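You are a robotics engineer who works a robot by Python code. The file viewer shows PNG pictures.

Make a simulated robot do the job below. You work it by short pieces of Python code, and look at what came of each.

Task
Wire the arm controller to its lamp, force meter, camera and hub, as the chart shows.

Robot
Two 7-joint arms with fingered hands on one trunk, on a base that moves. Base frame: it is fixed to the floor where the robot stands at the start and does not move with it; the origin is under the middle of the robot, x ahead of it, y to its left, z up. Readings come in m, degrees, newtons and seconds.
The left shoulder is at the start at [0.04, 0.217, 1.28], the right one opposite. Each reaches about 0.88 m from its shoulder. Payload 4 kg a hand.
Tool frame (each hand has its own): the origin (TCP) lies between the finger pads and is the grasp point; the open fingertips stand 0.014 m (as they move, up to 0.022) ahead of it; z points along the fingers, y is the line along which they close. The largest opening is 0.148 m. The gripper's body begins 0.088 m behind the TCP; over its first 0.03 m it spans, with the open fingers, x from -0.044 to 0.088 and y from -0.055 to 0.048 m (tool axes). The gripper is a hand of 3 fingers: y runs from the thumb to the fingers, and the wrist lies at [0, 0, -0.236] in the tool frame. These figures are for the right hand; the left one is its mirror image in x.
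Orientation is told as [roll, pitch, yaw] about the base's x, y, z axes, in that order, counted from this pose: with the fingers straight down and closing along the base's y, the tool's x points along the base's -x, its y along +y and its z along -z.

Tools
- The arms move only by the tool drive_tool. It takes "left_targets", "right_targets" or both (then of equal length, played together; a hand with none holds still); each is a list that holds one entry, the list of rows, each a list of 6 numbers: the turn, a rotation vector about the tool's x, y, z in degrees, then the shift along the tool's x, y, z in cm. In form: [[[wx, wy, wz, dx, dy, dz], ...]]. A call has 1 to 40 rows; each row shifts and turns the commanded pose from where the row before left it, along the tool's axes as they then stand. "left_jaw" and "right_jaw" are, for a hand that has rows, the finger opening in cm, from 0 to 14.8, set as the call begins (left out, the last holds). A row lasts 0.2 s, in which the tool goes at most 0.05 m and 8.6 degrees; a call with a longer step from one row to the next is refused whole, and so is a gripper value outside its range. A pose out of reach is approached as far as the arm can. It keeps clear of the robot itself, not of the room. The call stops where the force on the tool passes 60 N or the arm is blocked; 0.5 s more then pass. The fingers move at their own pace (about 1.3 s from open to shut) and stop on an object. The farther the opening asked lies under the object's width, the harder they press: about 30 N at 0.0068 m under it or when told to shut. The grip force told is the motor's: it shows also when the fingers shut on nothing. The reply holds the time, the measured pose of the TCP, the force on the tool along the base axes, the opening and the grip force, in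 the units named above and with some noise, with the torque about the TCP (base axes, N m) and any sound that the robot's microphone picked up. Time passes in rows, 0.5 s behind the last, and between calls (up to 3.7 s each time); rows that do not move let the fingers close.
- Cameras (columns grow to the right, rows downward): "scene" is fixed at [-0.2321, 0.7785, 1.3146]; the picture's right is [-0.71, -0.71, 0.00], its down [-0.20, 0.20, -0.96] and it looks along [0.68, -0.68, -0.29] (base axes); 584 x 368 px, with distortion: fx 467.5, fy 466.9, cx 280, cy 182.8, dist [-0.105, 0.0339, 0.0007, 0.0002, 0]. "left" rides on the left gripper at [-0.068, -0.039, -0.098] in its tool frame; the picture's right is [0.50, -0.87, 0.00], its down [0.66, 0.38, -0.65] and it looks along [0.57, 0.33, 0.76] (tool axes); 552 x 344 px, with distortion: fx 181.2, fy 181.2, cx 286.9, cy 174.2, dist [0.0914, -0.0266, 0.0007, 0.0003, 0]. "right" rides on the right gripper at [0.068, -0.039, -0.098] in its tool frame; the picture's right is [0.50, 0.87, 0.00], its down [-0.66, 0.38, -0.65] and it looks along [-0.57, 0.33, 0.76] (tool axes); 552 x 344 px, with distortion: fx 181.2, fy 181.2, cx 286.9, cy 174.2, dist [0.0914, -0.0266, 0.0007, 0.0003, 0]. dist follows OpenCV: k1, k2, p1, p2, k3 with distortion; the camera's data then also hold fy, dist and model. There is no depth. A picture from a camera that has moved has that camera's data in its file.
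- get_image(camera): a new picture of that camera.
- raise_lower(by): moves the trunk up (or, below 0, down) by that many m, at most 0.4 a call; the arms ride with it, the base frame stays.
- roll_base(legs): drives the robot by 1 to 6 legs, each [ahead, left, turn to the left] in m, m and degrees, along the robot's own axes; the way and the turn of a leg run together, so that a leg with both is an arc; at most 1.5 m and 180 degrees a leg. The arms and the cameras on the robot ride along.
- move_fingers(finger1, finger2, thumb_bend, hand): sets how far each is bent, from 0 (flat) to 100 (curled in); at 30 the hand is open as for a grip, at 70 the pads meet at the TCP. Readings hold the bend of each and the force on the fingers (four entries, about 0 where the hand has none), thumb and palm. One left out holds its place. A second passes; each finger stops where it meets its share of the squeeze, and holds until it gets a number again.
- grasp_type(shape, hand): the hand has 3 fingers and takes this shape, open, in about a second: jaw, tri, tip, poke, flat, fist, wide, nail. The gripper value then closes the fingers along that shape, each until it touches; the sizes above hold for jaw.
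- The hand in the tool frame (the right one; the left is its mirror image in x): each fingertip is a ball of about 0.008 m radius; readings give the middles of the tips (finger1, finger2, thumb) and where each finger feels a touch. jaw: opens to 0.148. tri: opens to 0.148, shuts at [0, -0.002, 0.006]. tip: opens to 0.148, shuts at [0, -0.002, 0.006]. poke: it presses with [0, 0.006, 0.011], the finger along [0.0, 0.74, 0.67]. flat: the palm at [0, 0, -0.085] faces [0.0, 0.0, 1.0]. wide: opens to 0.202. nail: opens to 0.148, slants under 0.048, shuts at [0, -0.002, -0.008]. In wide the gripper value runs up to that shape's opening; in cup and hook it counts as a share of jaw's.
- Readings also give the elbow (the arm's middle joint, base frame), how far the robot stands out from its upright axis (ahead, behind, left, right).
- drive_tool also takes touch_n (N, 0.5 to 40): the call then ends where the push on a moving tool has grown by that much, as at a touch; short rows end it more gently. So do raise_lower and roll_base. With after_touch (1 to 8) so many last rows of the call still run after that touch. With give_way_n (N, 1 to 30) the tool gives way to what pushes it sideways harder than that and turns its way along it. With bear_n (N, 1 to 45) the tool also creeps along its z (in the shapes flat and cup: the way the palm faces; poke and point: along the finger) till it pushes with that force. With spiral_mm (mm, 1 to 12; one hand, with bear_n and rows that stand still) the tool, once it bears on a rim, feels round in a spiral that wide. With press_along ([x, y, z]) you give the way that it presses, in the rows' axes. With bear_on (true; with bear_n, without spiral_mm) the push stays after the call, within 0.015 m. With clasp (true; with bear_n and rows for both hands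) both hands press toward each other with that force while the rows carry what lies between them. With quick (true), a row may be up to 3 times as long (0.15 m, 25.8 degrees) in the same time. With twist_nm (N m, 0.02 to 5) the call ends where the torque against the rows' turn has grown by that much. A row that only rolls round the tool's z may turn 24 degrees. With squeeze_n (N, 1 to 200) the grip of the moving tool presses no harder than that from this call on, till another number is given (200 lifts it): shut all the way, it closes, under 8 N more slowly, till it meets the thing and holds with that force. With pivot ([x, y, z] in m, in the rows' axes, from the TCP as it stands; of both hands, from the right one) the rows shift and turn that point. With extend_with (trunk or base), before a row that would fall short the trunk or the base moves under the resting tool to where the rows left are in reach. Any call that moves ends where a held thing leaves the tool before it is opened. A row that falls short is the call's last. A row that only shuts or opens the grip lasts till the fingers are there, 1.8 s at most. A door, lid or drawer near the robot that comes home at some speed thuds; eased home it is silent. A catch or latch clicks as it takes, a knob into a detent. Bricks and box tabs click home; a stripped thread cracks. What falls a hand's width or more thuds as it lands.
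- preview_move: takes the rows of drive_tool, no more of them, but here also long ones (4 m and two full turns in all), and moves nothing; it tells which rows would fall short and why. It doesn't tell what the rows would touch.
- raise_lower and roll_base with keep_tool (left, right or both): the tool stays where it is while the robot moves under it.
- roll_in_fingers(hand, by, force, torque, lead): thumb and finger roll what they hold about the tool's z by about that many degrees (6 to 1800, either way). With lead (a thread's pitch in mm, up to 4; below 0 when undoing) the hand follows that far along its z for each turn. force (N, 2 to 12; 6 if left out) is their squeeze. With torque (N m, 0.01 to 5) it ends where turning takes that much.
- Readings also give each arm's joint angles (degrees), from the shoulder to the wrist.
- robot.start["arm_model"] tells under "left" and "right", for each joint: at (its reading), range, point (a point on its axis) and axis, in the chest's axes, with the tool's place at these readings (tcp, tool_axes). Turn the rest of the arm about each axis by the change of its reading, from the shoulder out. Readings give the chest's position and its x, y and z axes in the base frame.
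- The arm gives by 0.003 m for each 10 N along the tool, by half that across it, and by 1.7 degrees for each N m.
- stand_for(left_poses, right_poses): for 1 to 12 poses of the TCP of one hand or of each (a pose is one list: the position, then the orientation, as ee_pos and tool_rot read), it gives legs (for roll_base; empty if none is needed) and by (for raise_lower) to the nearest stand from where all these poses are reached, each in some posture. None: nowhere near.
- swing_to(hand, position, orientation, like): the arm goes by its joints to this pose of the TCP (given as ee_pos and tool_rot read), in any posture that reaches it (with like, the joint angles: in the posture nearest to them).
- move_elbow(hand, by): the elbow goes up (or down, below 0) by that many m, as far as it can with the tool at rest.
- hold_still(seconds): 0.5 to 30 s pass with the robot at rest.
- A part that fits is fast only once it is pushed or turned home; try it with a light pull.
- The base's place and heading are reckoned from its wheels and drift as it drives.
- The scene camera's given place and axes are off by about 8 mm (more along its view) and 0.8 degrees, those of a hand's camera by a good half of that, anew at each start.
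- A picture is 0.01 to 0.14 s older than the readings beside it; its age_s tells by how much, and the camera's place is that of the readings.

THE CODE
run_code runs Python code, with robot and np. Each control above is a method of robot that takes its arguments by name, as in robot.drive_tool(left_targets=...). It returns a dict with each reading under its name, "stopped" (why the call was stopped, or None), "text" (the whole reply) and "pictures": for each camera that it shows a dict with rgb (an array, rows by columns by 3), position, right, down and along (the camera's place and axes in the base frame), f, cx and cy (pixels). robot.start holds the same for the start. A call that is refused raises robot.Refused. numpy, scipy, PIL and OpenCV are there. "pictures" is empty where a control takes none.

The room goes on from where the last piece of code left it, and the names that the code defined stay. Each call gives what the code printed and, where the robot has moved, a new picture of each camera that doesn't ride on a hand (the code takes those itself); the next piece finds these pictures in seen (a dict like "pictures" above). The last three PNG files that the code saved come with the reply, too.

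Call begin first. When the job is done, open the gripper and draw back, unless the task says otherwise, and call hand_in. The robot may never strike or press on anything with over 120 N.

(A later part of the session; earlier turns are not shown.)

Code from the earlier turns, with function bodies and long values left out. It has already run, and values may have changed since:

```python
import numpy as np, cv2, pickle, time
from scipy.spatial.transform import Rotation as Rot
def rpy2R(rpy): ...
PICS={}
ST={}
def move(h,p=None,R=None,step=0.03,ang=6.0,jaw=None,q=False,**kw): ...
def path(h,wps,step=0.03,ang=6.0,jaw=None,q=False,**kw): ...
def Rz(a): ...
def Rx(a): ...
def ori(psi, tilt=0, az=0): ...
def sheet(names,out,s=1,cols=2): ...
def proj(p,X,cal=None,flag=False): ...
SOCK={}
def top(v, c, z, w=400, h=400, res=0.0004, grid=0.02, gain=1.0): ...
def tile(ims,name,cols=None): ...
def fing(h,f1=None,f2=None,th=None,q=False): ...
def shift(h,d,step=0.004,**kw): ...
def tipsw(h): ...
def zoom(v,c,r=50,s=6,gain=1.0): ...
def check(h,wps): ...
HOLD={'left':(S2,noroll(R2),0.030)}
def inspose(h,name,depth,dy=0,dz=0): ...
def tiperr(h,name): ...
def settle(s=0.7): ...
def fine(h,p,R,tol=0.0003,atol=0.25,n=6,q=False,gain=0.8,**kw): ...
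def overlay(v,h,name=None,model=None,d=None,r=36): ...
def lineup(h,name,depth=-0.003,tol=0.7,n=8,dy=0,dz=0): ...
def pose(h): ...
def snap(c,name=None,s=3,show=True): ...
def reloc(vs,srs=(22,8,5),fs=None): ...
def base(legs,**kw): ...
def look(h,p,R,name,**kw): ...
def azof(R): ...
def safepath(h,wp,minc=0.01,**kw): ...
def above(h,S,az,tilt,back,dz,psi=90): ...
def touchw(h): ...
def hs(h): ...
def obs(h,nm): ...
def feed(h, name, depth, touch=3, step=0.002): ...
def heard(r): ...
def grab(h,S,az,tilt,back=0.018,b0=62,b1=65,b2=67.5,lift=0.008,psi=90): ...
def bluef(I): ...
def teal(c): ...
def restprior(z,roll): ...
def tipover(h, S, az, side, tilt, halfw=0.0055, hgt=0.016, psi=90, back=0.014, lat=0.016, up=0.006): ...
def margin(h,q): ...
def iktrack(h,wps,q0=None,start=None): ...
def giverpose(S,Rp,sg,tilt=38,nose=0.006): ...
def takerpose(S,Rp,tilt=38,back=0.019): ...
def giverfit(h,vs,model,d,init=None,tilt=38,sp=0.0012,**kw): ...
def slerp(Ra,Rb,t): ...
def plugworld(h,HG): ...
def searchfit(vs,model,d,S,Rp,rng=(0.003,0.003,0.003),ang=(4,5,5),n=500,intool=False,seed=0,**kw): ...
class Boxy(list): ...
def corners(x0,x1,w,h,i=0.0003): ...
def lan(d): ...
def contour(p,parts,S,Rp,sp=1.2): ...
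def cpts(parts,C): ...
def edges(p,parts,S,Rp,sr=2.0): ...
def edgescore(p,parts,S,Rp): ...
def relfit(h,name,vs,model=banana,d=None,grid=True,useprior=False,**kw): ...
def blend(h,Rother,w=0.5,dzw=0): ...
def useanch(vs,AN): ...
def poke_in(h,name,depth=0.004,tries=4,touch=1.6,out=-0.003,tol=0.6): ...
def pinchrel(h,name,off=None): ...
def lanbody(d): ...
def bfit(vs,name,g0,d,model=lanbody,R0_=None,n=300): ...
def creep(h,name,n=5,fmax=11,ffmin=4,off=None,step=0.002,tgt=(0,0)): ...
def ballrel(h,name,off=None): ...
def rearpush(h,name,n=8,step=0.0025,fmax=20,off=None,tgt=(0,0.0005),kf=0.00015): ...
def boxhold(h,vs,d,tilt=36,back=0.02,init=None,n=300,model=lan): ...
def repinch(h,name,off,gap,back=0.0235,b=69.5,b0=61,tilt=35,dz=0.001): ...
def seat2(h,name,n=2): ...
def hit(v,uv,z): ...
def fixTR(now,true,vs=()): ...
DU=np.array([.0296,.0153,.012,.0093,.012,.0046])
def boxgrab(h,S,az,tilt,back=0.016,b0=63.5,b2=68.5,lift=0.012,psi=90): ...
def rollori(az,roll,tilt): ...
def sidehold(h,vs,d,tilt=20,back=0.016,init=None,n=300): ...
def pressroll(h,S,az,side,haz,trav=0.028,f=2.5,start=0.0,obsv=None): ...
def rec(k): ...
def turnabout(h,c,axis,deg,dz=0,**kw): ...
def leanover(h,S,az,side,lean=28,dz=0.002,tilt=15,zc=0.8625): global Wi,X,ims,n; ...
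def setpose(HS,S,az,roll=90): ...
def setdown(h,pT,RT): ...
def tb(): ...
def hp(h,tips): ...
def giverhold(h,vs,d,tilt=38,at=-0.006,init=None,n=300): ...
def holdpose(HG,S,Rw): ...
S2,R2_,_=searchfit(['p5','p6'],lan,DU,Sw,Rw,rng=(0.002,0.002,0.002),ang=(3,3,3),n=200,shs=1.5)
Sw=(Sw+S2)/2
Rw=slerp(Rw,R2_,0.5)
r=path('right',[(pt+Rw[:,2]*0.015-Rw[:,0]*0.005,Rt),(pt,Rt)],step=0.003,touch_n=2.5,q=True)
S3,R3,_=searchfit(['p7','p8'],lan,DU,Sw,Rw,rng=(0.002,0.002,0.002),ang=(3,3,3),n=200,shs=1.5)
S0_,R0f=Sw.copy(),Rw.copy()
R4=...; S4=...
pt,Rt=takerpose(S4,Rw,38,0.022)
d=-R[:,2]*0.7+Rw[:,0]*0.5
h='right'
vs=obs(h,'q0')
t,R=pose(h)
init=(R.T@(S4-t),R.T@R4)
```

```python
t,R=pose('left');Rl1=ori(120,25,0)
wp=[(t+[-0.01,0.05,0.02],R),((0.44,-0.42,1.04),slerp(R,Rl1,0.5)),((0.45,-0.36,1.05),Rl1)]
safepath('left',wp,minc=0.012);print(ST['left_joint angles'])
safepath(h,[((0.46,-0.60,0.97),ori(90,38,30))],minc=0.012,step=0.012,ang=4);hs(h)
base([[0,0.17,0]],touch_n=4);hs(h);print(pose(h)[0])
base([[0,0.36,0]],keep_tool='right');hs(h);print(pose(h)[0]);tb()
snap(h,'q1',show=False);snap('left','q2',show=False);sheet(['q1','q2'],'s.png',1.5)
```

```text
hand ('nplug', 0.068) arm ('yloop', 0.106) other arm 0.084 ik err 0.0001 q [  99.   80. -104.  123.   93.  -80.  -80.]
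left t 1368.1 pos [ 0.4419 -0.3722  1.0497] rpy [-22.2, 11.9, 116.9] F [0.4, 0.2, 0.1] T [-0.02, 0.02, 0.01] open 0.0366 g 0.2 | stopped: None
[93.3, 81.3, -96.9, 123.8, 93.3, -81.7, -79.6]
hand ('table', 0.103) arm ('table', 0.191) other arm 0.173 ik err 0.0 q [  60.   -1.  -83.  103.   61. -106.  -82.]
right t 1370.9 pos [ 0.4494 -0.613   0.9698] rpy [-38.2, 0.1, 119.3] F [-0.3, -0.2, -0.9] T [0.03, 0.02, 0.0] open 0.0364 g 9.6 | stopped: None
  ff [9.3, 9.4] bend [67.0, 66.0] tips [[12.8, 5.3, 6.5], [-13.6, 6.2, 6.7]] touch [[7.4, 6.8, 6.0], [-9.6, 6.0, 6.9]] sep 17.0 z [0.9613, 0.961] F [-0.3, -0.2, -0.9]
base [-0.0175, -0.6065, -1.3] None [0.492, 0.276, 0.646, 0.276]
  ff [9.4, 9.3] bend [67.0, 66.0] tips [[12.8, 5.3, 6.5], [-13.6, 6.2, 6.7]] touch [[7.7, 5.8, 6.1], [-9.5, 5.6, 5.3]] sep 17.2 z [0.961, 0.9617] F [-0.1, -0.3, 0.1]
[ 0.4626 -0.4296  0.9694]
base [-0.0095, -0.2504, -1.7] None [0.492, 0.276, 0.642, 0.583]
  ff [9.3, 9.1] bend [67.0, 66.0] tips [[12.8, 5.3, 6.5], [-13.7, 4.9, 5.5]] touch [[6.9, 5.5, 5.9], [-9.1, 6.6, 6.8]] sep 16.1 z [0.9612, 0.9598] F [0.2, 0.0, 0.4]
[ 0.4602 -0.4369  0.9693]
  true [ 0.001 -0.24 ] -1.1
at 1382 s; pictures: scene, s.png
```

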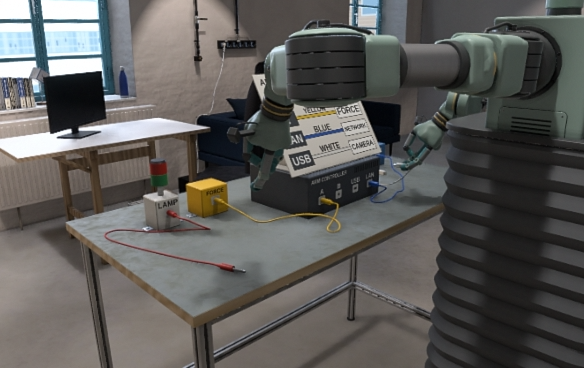

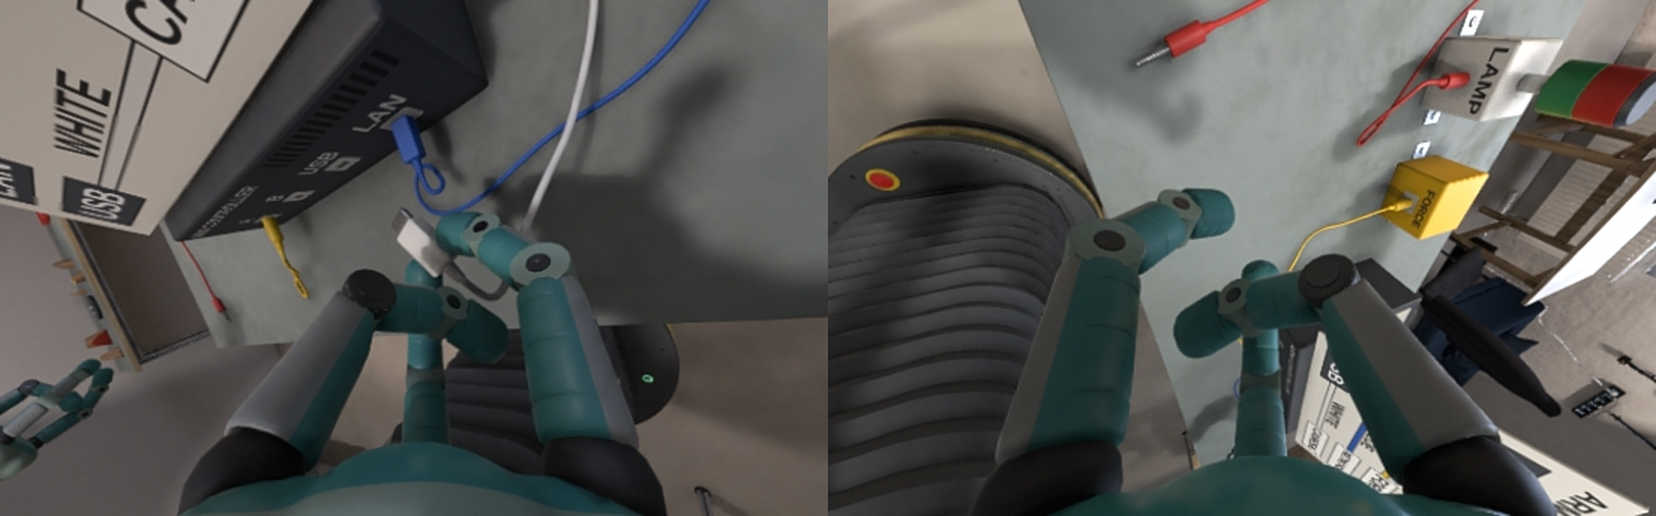

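```python
look('left',(0.47,-0.10,1.05),ori(150,25,-10),'l6',q=True)
reloc(['l6','q1']);tb()
p,R=inspose(h,'USB',-0.025)
safepath(h,[((0.47,-0.36,0.96),slerp(pose(h)[1],R,0.7)),(p+[-0.005,0,0.025],R),(p,R)],minc=0.008,step=0.012,ang=4);hs(h)
pv=np.array([0.478,-0.229,0.981]);Rv=rpy2R([20,68,140]);t,Rl=pose('left')
wp=[((0.45,-0.13,1.03),slerp(Rl,Rv,0.5)),(pv+[-0.025,0.04,0.025],Rv),(pv,Rv)]
safepath('left',wp,minc=0.008);settle(0.5)
vs=obs(h,'q3');sheet(vs,'s.png',1.5)
relfit(h,'USB',vs,lan,DU)
tile([overlay(v,h,'USB',lan,DU,r=45) for v in vs],'ov.png')
```

```text
13 corr mm,deg [ 1.52 -0.28 -0.01 -0.1 ] med px 0.23
13 corr mm,deg [-0.02 -0.   -0.02  0.01] med px 0.2
13 corr mm,deg [ 0.02  0.01 -0.02 -0.  ] med px 0.21
  true [ 0.003 -0.24 ] -1.2
hand ('table', 0.034) arm ('yloop', 0.16) other arm 0.124 ik err 0.0001 q [  49.   23.  -81.  113.   53. -118.  -58.]
right t 1389.4 pos [ 0.4912 -0.3445  0.8994] rpy [-39.6, 3.5, 85.3] F [0.0, 0.6, 0.7] T [0.01, 0.02, -0.03] open 0.0364 g 10.0 | stopped: None
  ff [9.2, 9.4] bend [67.0, 66.0] tips [[12.8, 5.3, 6.5], [-13.7, 4.9, 5.5]] touch [[7.3, 6.0, 5.2], [-8.9, 5.2, 6.5]] sep 16.3 z [0.8923, 0.8909] F [0.0, 0.6, 0.7]
hand ('yloop', 0.038) arm ('yloop', 0.132) other arm 0.036 ik err 0.0 q [ 50.  46. -81. 117.  29. -20. -42.]
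left t 1393.0 pos [ 0.4718 -0.2418  0.9835] rpy [21.1, 67.9, 140.3] F [0.0, -0.2, 0.2] T [0.04, -0.03, -0.03] open 0.0369 g 0.1 | stopped: None
q3a anchor mm [-0.6 -1.  -1.1] hole [13.4  5.8]
q3b anchor mm [ 0.6  0.4 -0.5] hole [13.8  6.2]
S [ 520.8 -330.7  891.7] dir [ 0.9979 -0.0634  0.0134] d [29.6 15.3 12.   9.3 12.   4.6] n [103, 67] med px 0.15 sd [0.15 0.18 0.17 0.83 0.5  0.5 ] shift [[0.0, 0.0], [0.1, 0.0]]
tip rel socket [-26.9  -3.4  -2.9] roll -1.1 pitch-up 0.8 yaw -3.3 in hand: tip(tool) mm [ -2.3 -19.6  25. ] roll 2.4 pitch-up -0.8 yaw 0.4
at 1394 s; pictures: scene, s.png, fit.png, ov.png
```

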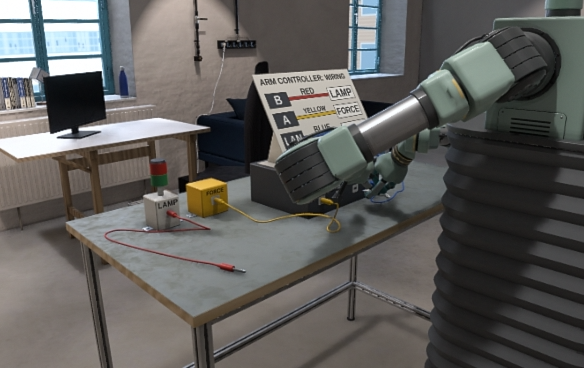

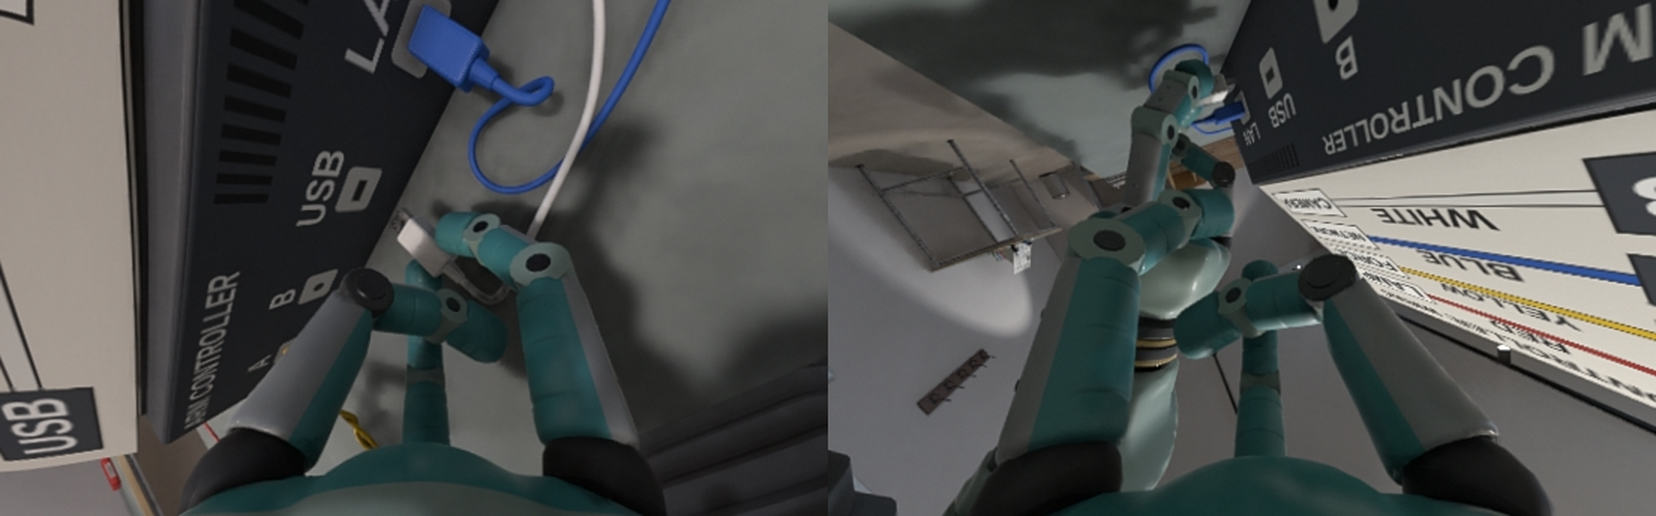

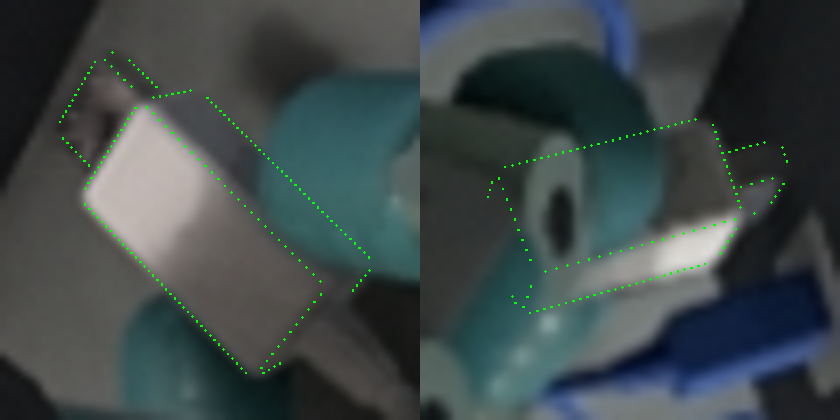

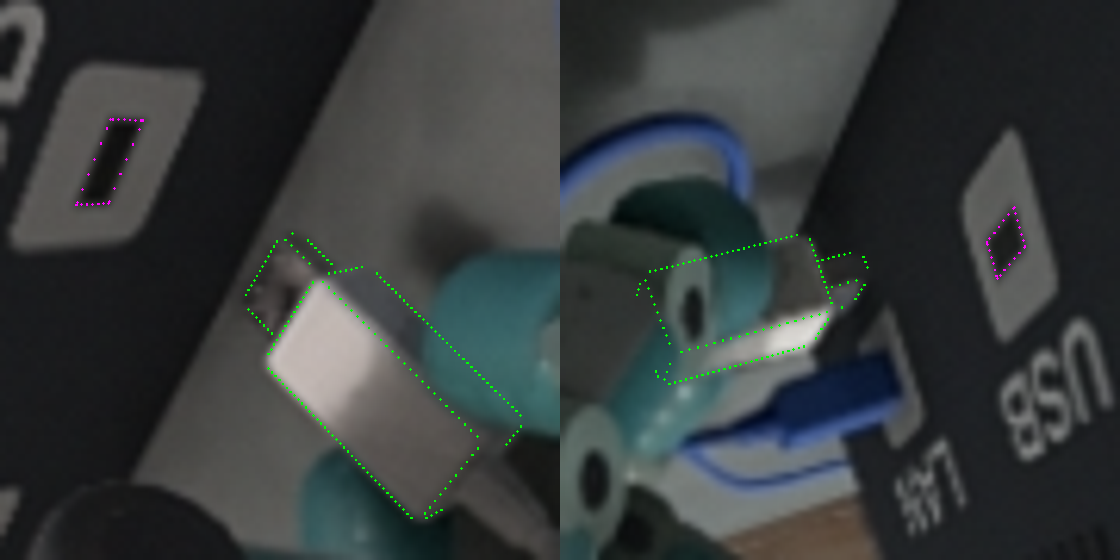

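```python
AN0=[PICS[v]['anch'] for v in vs]
p,R=inspose(h,'USB',0.009);print(check(h,[(p,R)]))
lineup(h,'USB',-0.007,tol=0.8,n=5);settle(0.5);hs(h)
vs=obs(h,'q4');relfit(h,'USB',vs,lan,DU)
tile([overlay(v,h,'USB',lan,DU,r=35) for v in vs],'ov.png')
```

```text
hand ('ctrl', 0.011) arm ('ctrl', 0.143) other arm 0.024 ik err 0.0001 q [  55.   25.  -83.  109.   54. -107.  -66.]
(0.011, np.float64(8.54896265355784e-05))
[[-19.9, -3.4, -2.9], [1.1, 3.4, -1.6], [0.5, -1.4, 0.8], [0.5, -1.2, -0.9], [-0.7, 0.4, 0.1]]
  ff [9.1, 9.3] bend [67.0, 66.0] tips [[12.8, 5.3, 6.5], [-13.7, 4.9, 5.5]] touch [[7.5, 5.7, 5.8], [-8.8, 5.1, 6.7]] sep 16.3 z [0.8952, 0.8942] F [-0.5, 0.1, 0.2]
q4a anchor mm [ 0.3 -1.  -0.4] hole [13.2  5.8]
q4b anchor mm [ 0.7  0.5 -0.5] hole [13.6  6.2]
S [ 539.6 -328.8  895.7] dir [0.9999 0.0029 0.0143] d [29.6 15.3 12.   9.3 12.   4.6] n [95, 65] med px 0.14 sd [0.16 0.2  0.17 0.8  0.62 0.62] shift [[0.1, 0.0], [0.1, 0.0]]
tip rel socket [-8.1 -0.8  1.1] roll -0.9 pitch-up 0.8 yaw 0.5 in hand: tip(tool) mm [ -1.2 -18.8  24. ] roll 1.4 pitch-up -0.4 yaw 0.6
at 1399 s; pictures: scene, fit.png, ov.png
```

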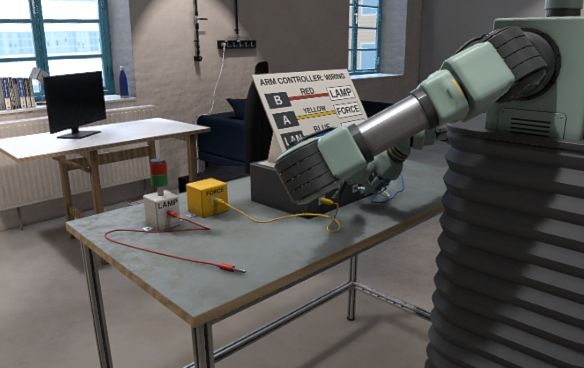

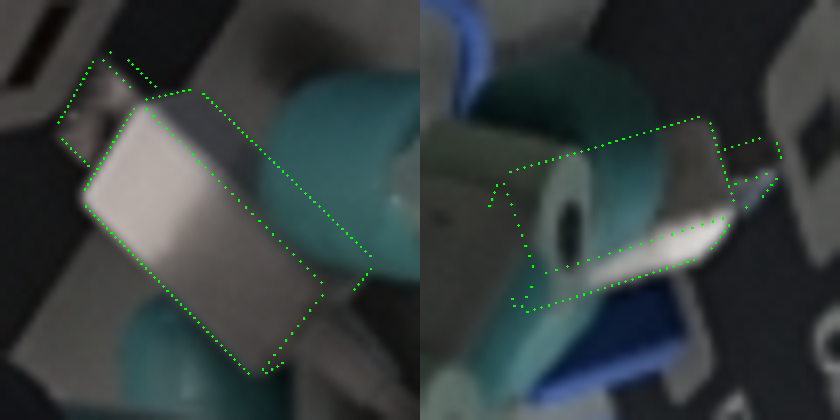

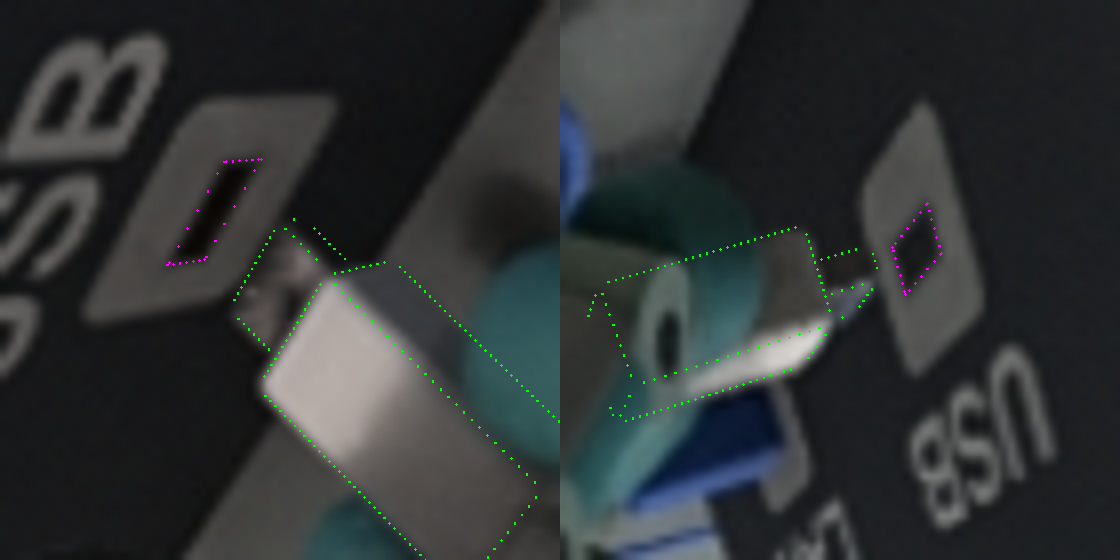

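```python
AN=[PICS[v]['anch'] for v in vs]
def closein(h,name,d,AN,nm,out=-0.0035,tol=0.7,tries=3):
    for i in range(tries):
        lineup(h,name,out,tol=0.55,n=5);settle(0.5)
        vs=obs(h,nm);useanch(vs,AN);relfit(h,name,vs,lan,d,grid=False,q=True)
        e=tiperr(h,name)
        if abs(e[1])<tol+0.2 and abs(e[2])<tol: return True,vs
    return False,vs
ok,vs=closein(h,'USB',DU,AN,'q5');print(ok)
tile([overlay(v,h,'USB',lan,DU,r=35) for v in vs],'ov.png')
if ok:
    r=feed(h,'USB',0.0035,touch=2.0,step=0.001);hs(h)
    vs=obs(h,'q6');useanch(vs,AN);S_,R_=bfit(vs,'USB',0.007,DU)
    tile([zoom(v,proj(PICS[v],SOCK['USB']+[-0.012,0,0]),r=35,s=8,gain=1.6) for v in vs],'z.png')
```

```text
[[-4.6, -0.8, 1.1], [-0.1, -0.1, 1.5], [-0.3, 0.1, 1.0], [1.2, -0.4, 0.4], [-0.0, 0.2, -0.3]]
tip rel socket [-3.5 -1.1 -1.8] roll 0.6 pitch-up 0.7 yaw -0.3 in hand: tip(tool) mm [ -0.5 -17.7  24.6] roll 1.9 pitch-up 0.2 yaw 0.3
[[0.0, -1.1, -1.8], [0.0, -0.1, -0.9], [0.4, 0.4, -0.7], [-0.5, -1.2, -0.2], [-0.5, -0.2, 0.6]]
tip rel socket [-3.   1.2 -0.3] roll -0.6 pitch-up 0.2 yaw -0.5 in hand: tip(tool) mm [ -0.8 -18.4  24.7] roll 1.1 pitch-up 0.3 yaw 0.0
[[0.5, 1.2, -0.3], [1.3, -0.0, 0.3]]
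tip rel socket [-3.5 -0.2  0.1] roll 0.1 pitch-up -0.2 yaw 0.6 in hand: tip(tool) mm [ -0.7 -17.3  23.9] roll 1.5 pitch-up -0.4 yaw 0.8
True
  >> ['stopped in row 7 (right hand): the force on the tool changed by as much as was asked; the commanded pose now l']
tip [0.5 0.5 0.5] F [-1.01, -0.43, -0.23] ff [9.7, 9.3]
  ff [9.7, 9.3] bend [67.0, 66.0] tips [[12.8, 5.3, 6.5], [-13.7, 4.9, 5.5]] touch [[7.2, 5.2, 6.1], [-9.3, 6.8, 6.0]] sep 16.6 z [0.8961, 0.8948] F [-1.2, 0.1, -0.6]
shoulder [-7.8  0.1  0.2] tip [ 1.4 -0.3  0.7] roll 0.6 pitch-up 2.9 yaw -3.0
at 1412 s; pictures: scene, ov.png, fit.png, z.png
```

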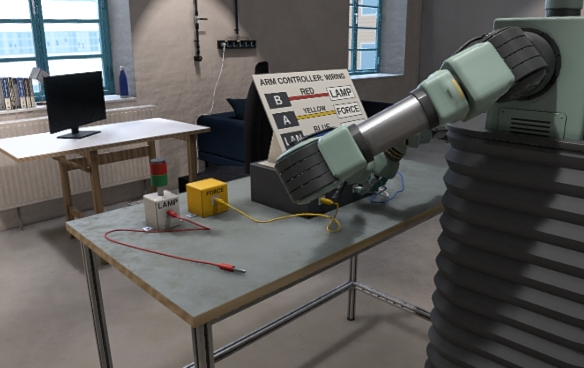

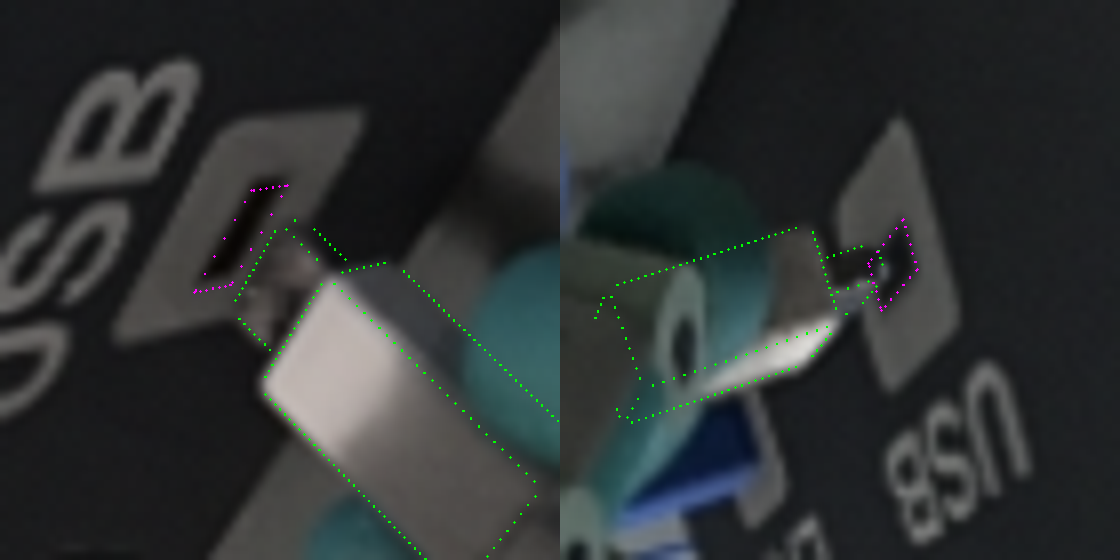

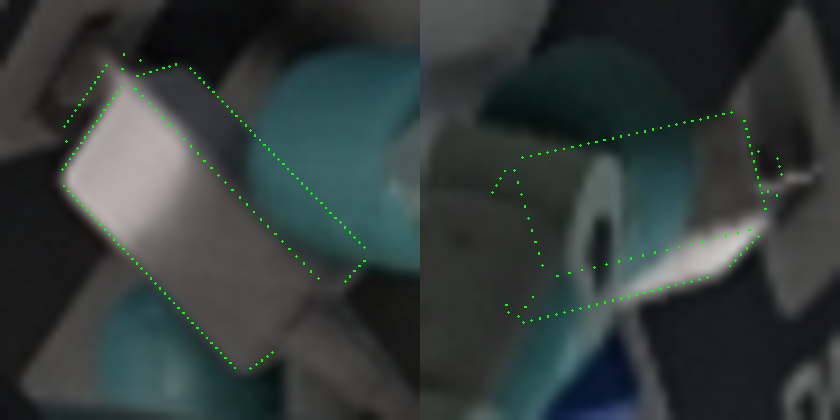

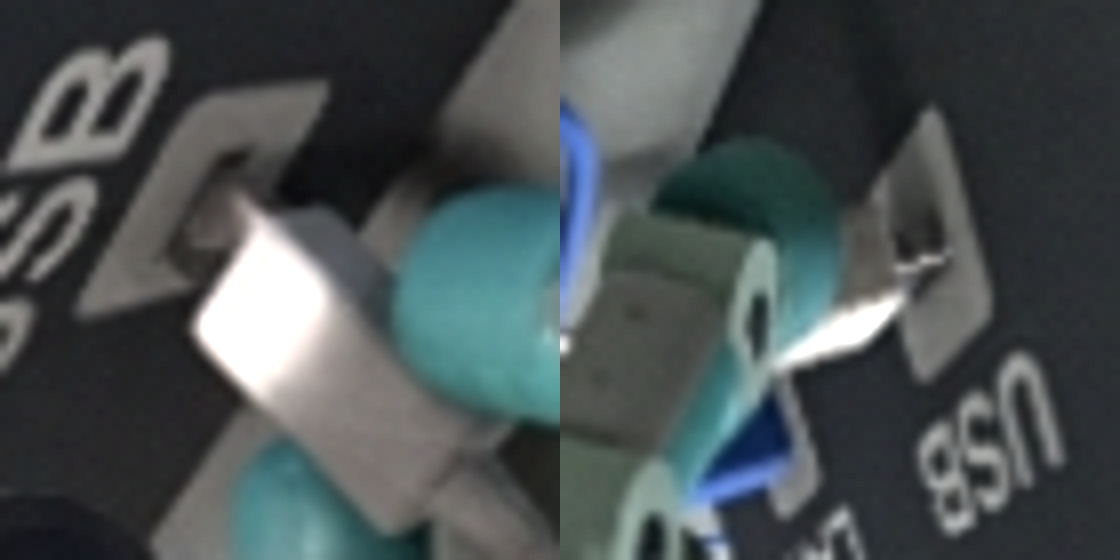

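```python
e=pinchrel(h,'USB',AN[0]);print(e)
tg=(e[1]/1000-0.0003,e[2]/1000)
hd=creep(h,'USB',4,fmax=5.5,ffmin=6,off=AN[0],tgt=tg,step=0.0016)
vs=obs(h,'q7');useanch(vs,AN);S_,R_=bfit(vs,'USB',0.005,DU)
tile([zoom(v,proj(PICS[v],SOCK['USB']+[-0.012,0,0]),r=35,s=8,gain=1.6) for v in vs],'z.png')
```

```text
[-28.8402   0.905    0.2248]
[-28.5  -0.9  -0.5] [-2.74, -0.61, -0.46] [] ff [10.0, 9.6] [[12.8, 5.3, 6.5], [-14.1, 5.6, 5.5]]
[-24.1   3.1   3.2] [-1.58, -0.28, 0.04] [] ff [3.5, 3.1] [[9.0, 5.8, 5.9], [-14.2, 2.1, 4.6]]
shoulder [-7.3  0.5  0.8] tip [ 2.  -0.3  0.3] roll 0.7 pitch-up -2.7 yaw -5.3
at 1415 s; pictures: scene, fit.png, z.png
```

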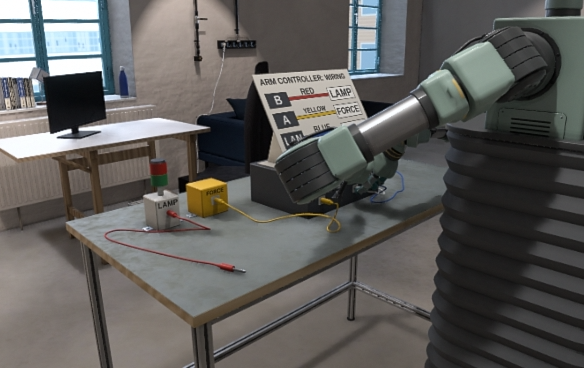

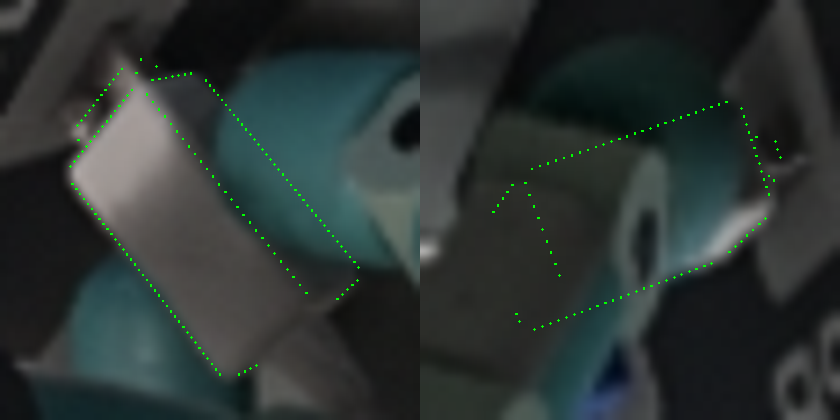

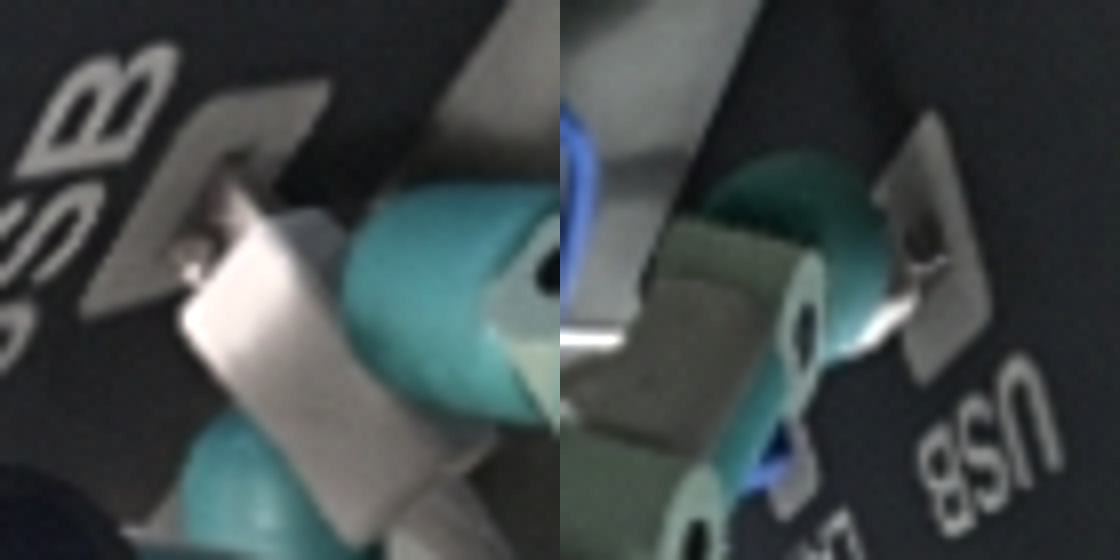

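```python
hs(h)
shift(h,[0,-0.002,-0.0012],step=0.001,q=True);settle(0.5);hs(h);print(pinchrel(h,'USB',AN[0]),ST[h+'_mean force'])
vs=obs(h,'q8');useanch(vs,AN);S_,R_=bfit(vs,'USB',0.007,DU)
print('touch in plug',((np.array(touchw(h)[:2])+AN[0]-S_)@R_*1000).round(1),'tips',((tipsw(h)[:2]+AN[0]-S_)@R_*1000).round(1))
tile([zoom(v,proj(PICS[v],SOCK['USB']+[-0.018,0,0]),r=40,s=7,gain=1.6) for v in vs],'z.png')
```

```text
ff [3.5, 3.1] bend [69.0, 67.0] tips [[9.0, 5.8, 5.9], [-14.2, 2.1, 4.6]] touch [[5.1, 4.4, 5.8], [-11.6, 2.2, 4.6]] sep 16.9 z [0.8975, 0.8993] F [-2.2, 0.0, -1.1]
  >> ['stopped in row 3 (right hand): the held thing left the tool; the commanded pose is now the measured one']
  ff [0.1, 0.0] bend [67.0, 67.0] tips [[12.2, 7.3, 6.1], [-12.8, 6.9, 6.2]] touch None sep None z [None, None] F [-0.4, -0.1, -0.1]
Traceback (most recent call last):
  File "code214", line 3, in <module>
    shift(h,[0,-0.002,-0.0012],step=0.001,q=True);settle(0.5);hs(h);print(pinchrel(h,'USB',AN[0]),ST[h+'_mean force'])
                                                                          ~~~~~~~~^^^^^^^^^^^^^^^
  File "code125", line 4, in pinchrel
    return Rz(YAW[name]).T@(t+off+R@touchmid(h)-SOCK[name])*1000
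                                    ~~~~~~~~^^^
  File "code36", line 5, in touchmid
    t=ST[h+'_touch'];return (np.array(t[0])+np.array(t[1]))/2
      ~~^^^^^^^^^^^^
KeyError: 'right_touch'
at 1417 s; pictures: scene
```

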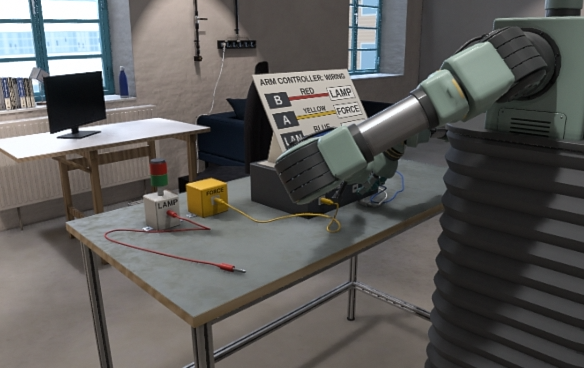

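```python
print([l for l in ST['text'].split('\n') if 'heard' in l])
vs=obs(h,'q8');sheet(vs,'s.png',1.5)
```

```text
[]
at 1417 s; pictures: s.png
```

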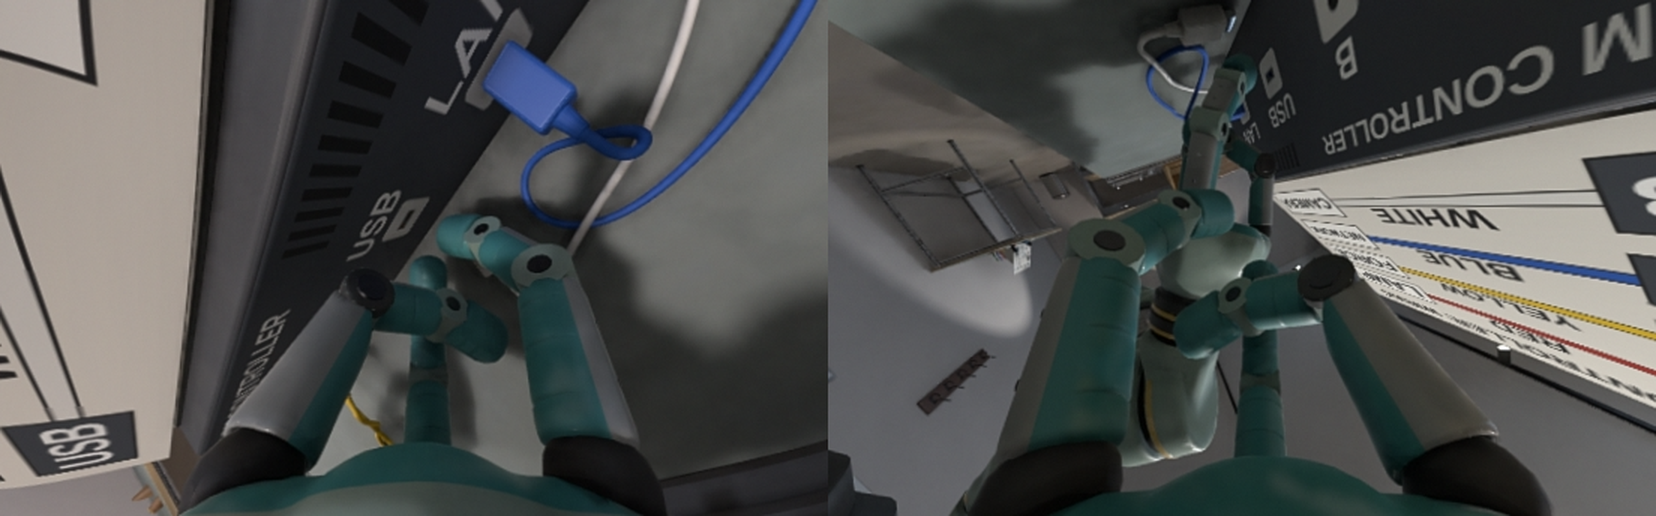

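```python
fing(h,62,62,q=True)
t,R=pose(h);move(h,t+[-0.03,0,0.025],R,step=0.01,q=True);settle(0.5)
vs=obs(h,'q9')
tile([zoom('p2',proj(PICS['p2'],SOCK['CAM']),r=20,s=12,gain=2.5),zoom('q9a',proj(PICS['q9a'],SOCK['USB']),r=20,s=12,gain=3),zoom('q1',proj(PICS['q1'],SOCK['USB']),r=20,s=12,gain=3)],'z.png')
sheet(vs,'s.png',1.5)
tile([top(v,(0.52,-0.33),0.856,400,400,0.0003,gain=1.5) for v in vs],'t.png')
```

```text
at 1420 s; pictures: scene, z.png, s.png, t.png
```

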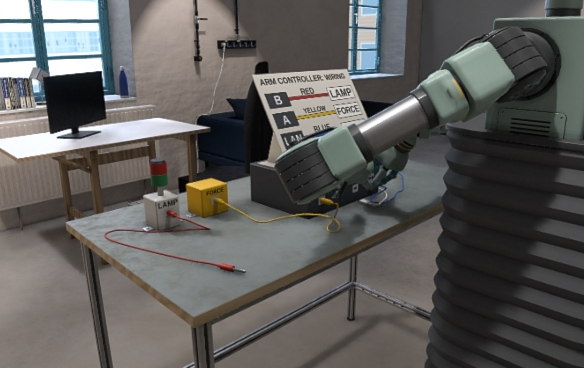

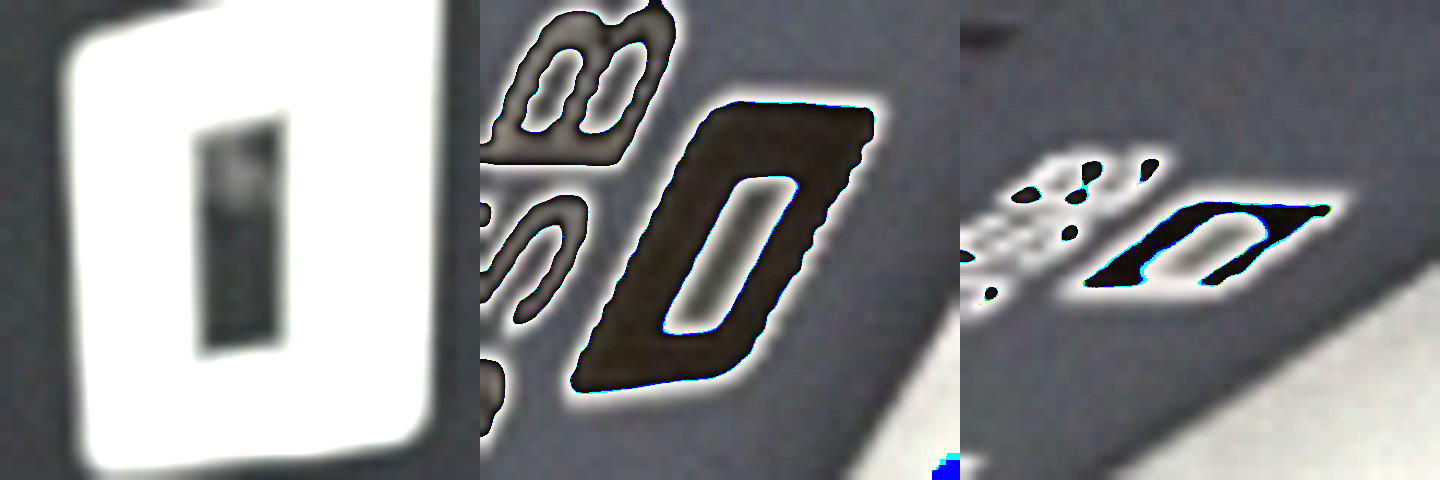

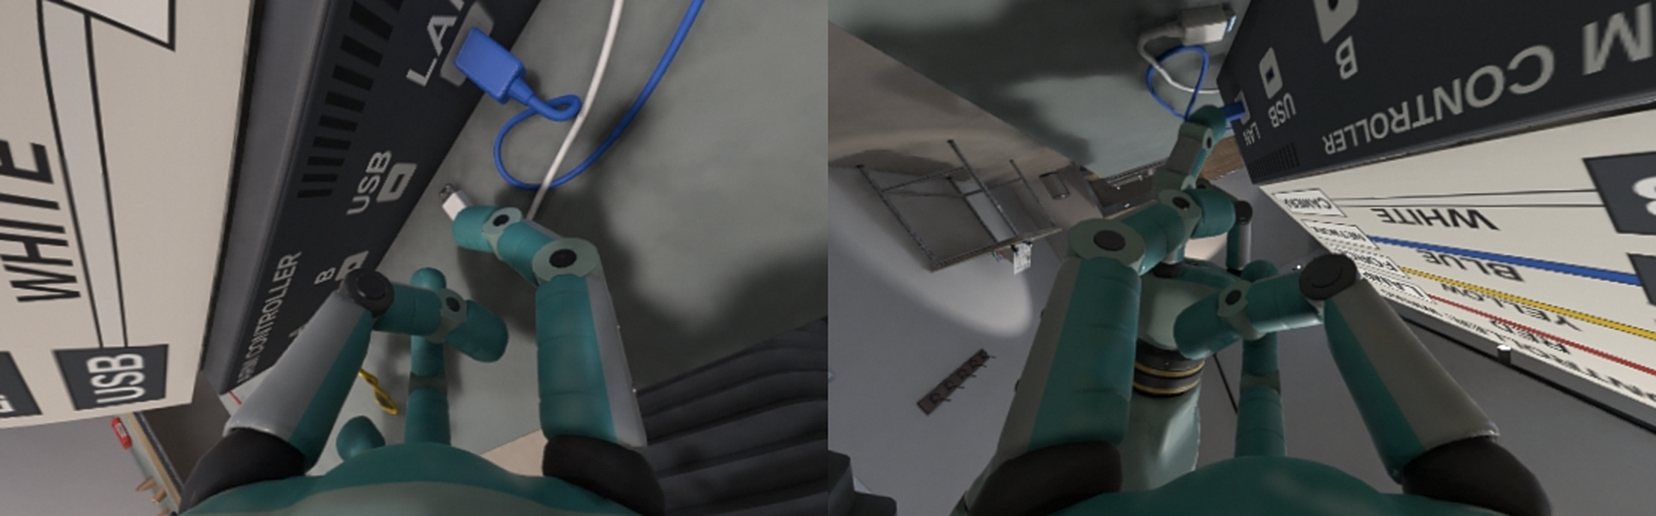

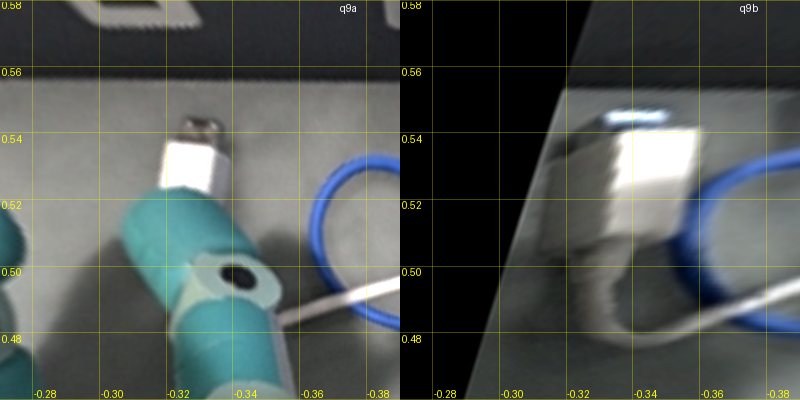

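```python
Sg,Rg,_=searchfit(vs,lan,DU,np.array([0.537,-0.330,0.856]),Rz(-10),rng=(0.003,0.003,0.0005),ang=(1,1,6),n=400,prior=restprior(0.856,0),shs=1.0);azg=azof(Rg);print(Sg,azg)
p,R=above(h,Sg,azg,38,0.021,0.025);print(check(h,[(p,R),(p-[0,0,0.02],R)]))
```

```text
S [ 534.4 -330.3  856.5] dir [ 0.9926 -0.1217 -0.0025] d [29.6 15.3 12.   9.3 12.   4.6] n [57, 89] med px 0.21 sd [0.77 0.78 0.42 0.83 0.4  0.92] shift [[-0.6, 0.2], [0.1, 1.7]]
[ 0.5344 -0.3303  0.8565] -6.9889959408408995
hand ('table', 0.005) arm ('yloop', 0.139) other arm 0.026 ik err 0.0002 q [  51.   24.  -83.  109.   51. -110.  -58.]
(0.005, np.float64(0.0001544693659121486))
at 1420 s; pictures: fit.png
```

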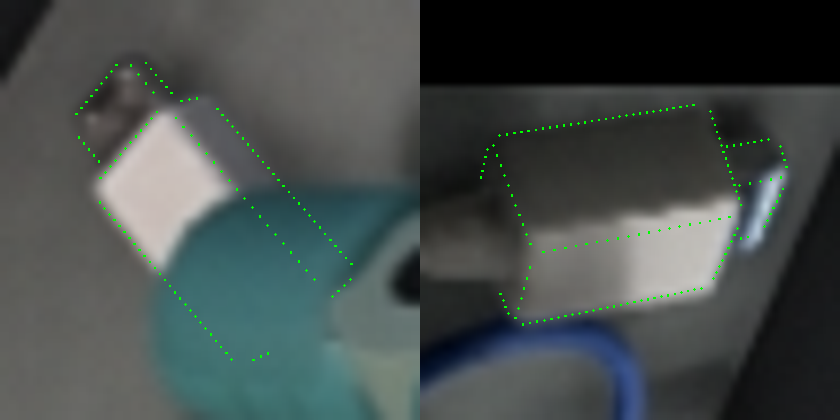

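```python
move(h,p,R,step=0.01,q=True);settle(0.5);snap(h,'r2',show=False)
Sg2,Rg2,_=searchfit(['r2'],lan,DU,Sg,Rg,rng=(0.002,0.002,0.0003),ang=(1,1,3),n=200,prior=restprior(0.856,0));print(Sg2,azof(Rg2))
Sg=(Sg+Sg2)/2;azg=(azg+azof(Rg2))/2
grab(h,Sg,azg,38,back=0.021,b0=62,b1=64.3,b2=68.8,lift=0.006)
snap(h,'r3',show=False);boxhold(h,['r3'],DU,tilt=38,back=0.022)
```

```text
S [ 535.3 -330.6  856.1] dir [ 0.9881 -0.1538 -0.0013] d [29.6 15.3 12.   9.3 12.   4.6] n [65] med px 0.15 sd [0.27 0.28 0.49 1.07 0.55 0.68] shift [[-0.0, 0.0]]
[ 0.5353 -0.3306  0.8561] -8.849930610169478
  >> ['stopped in row 10 (right hand): the force on the tool changed by as much as was asked; the commanded pose now ']
down err [-0.2  0.1  1.9] tips z [0.8599 0.8599] F [0.63, 0.16, 1.49] ff [0.6, 0.9, 0.0]
  >> ['stopped in row 5 (right hand): the force on the tool changed by as much as was asked; the commanded pose now l']
  ff [1.7, 1.8] bend [64.0, 64.0] tips [[17.1, 10.9, 5.4], [-16.6, 9.7, 6.2]] touch [[13.0, 16.0, 15.2], [-12.5, 13.3, 16.4]] sep 25.7 z [0.8484, 0.8492] F [1.1, -0.6, 3.7]
  ff [4.5, 3.3] bend [65.0, 65.0] tips [[15.0, 6.4, 8.1], [-14.0, 4.7, 8.1]] touch [[9.4, 7.1, 11.0], [-8.6, 5.1, 8.0]] sep 18.4 z [0.857, 0.8606] F [0.4, 0.1, 1.3]
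  ff [3.0, 3.1] bend [64.0, 65.0] tips [[14.9, 8.3, 8.7], [-14.0, 5.4, 7.7]] touch [[8.7, 7.2, 9.4], [-7.0, 6.6, 8.2]] sep 15.8 z [0.8634, 0.8647] F [0.4, -0.2, 0.2]
S [ 2.8 -7.8 25.7] dir [ 0.0441 -0.7685  0.6384] d [29.6 15.3 12.   9.3 12.   4.6] n [95] med px 0.14 sd [0.52 0.24 0.89 1.33 1.39 1.02] shift [[0.0, -0.0]]
tip(tool) mm [  3.2 -15.   31.6] roll -0.3 pitch-up -1.7 yaw -2.5
pinch [-22.2   0.9   3.6]
at 1432 s; pictures: scene, fit.png
```

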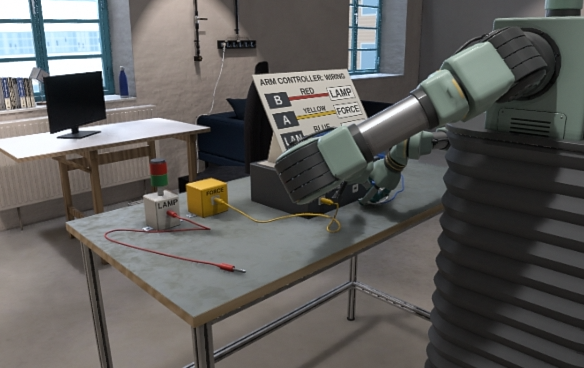

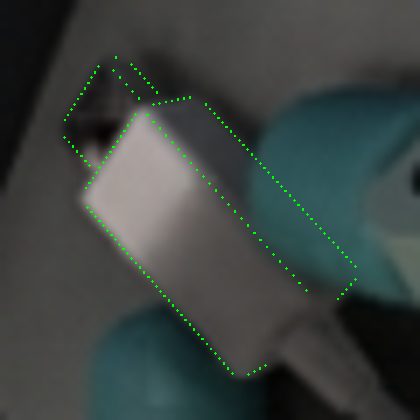

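```python
fing(h,72,72,q=True);hs(h);settle(1.0);hs(h)
snap(h,'r4',show=False)
if 'right_touch' in ST: boxhold(h,['r4'],DU,tilt=38,init=HOLD[h])
```

```text
ff [8.9, 8.8] bend [66.0, 67.0] tips [[14.7, 4.1, 6.9], [-13.5, 2.2, 5.6]] touch [[7.9, 3.9, 7.1], [-7.8, 1.8, 7.4]] sep 15.8 z [0.8671, 0.8682] F [0.1, 0.4, 0.5]
  ff [8.8, 8.9] bend [66.0, 67.0] tips [[14.7, 4.1, 6.9], [-12.9, 1.9, 6.7]] touch [[7.7, 4.4, 7.1], [-7.8, 2.7, 7.4]] sep 15.6 z [0.8668, 0.8676] F [-0.3, 0.4, -0.6]
S [  2.  -12.6  22.8] dir [ 0.0422 -0.8274  0.56  ] d [29.6 15.3 12.   9.3 12.   4.6] n [90] med px 0.2 sd [0.68 0.36 1.06 1.3  2.3  1.41] shift [[0.0, -0.0]]
tip(tool) mm [  2.4 -20.3  28. ] roll 3.1 pitch-up 3.9 yaw -2.4
pinch [-22.1   1.3   3.8]
at 1434 s; pictures: scene, fit.png
```

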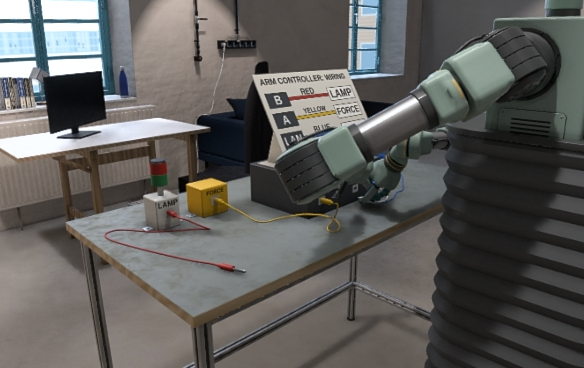

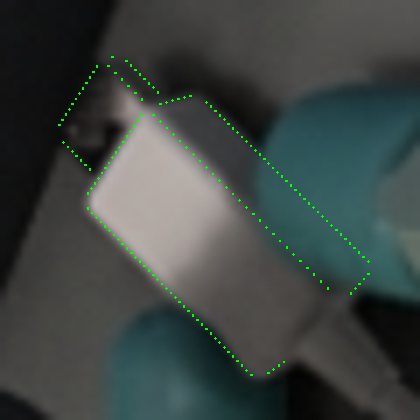

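```python
shift(h,[-0.010,0,0.004],step=0.004,q=True)
p,R=inspose(h,'USB',-0.016);print(check(h,[(p,R),inspose(h,'USB',0.009)]))
move(h,p,R,step=0.008,ang=3,q=True);settle(0.5);hs(h)
vs=obs(h,'r5');relfit(h,'USB',vs,lan,DU)
lineup(h,'USB',-0.0075,tol=0.8,n=4);settle(0.5);hs(h)
vs=obs(h,'r6');relfit(h,'USB',vs,lan,DU)
tile([overlay(v,h,'USB',lan,DU,r=35) for v in vs],'ov.png')
```

```text
hand ('ctrl', 0.009) arm ('ctrl', 0.141) other arm 0.023 ik err 0.0001 q [  57.   25.  -82.  108.   61. -106.  -71.]
(0.009, np.float64(0.000146822873888703))
  ff [8.8, 8.7] bend [66.0, 67.0] tips [[14.7, 4.1, 6.9], [-12.9, 1.9, 6.7]] touch [[8.1, 4.2, 7.2], [-7.9, 2.7, 6.8]] sep 16.1 z [0.9003, 0.9007] F [0.8, -0.7, -0.5]
r5a anchor mm [ 0.5 -0.3  0.1] hole [13.8  5.6]
r5b anchor mm [ 0.6  0.5 -0.7] hole [13.4  6.2]
S [ 532.4 -326.1  895.4] dir [ 0.9987  0.0232 -0.0454] d [29.6 15.3 12.   9.3 12.   4.6] n [93, 57] med px 0.18 sd [0.15 0.2  0.18 0.96 0.65 0.65] shift [[0.0, 0.0], [0.1, -0.0]]
tip rel socket [-15.3   2.    0.2] roll -0.4 pitch-up -2.6 yaw 1.6 in hand: tip(tool) mm [  0.9 -18.4  28.3] roll 2.5 pitch-up 1.7 yaw -0.7
[[-7.8, 2.0, 0.2], [-0.7, -1.1, 0.7], [-0.0, -0.5, -1.2], [0.0, -0.5, -1.2]]
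  ff [8.6, 8.8] bend [66.0, 67.0] tips [[14.7, 4.1, 6.9], [-12.9, 1.9, 6.7]] touch [[8.8, 4.3, 6.6], [-7.4, 1.8, 5.7]] sep 16.4 z [0.8989, 0.9003] F [0.1, 0.3, -0.2]
r6a anchor mm [ 0.2 -0.5 -0.2] hole [13.8  5.8]
r6b anchor mm [ 0.6  0.4 -0.5] hole [13.2  6. ]
S [ 540.6 -326.4  895.4] dir [ 0.9999  0.005  -0.0143] d [29.6 15.3 12.   9.3 12.   4.6] n [83, 52] med px 0.2 sd [0.17 0.21 0.19 1.03 0.63 0.68] shift [[0.0, 0.0], [0.1, -0.0]]
tip rel socket [-7.1  1.6  0.5] roll -1.2 pitch-up -0.8 yaw 0.6 in hand: tip(tool) mm [ -0.  -20.4  28.3] roll 1.6 pitch-up 1.1 yaw 0.1
at 1441 s; pictures: scene, fit.png, ov.png
```

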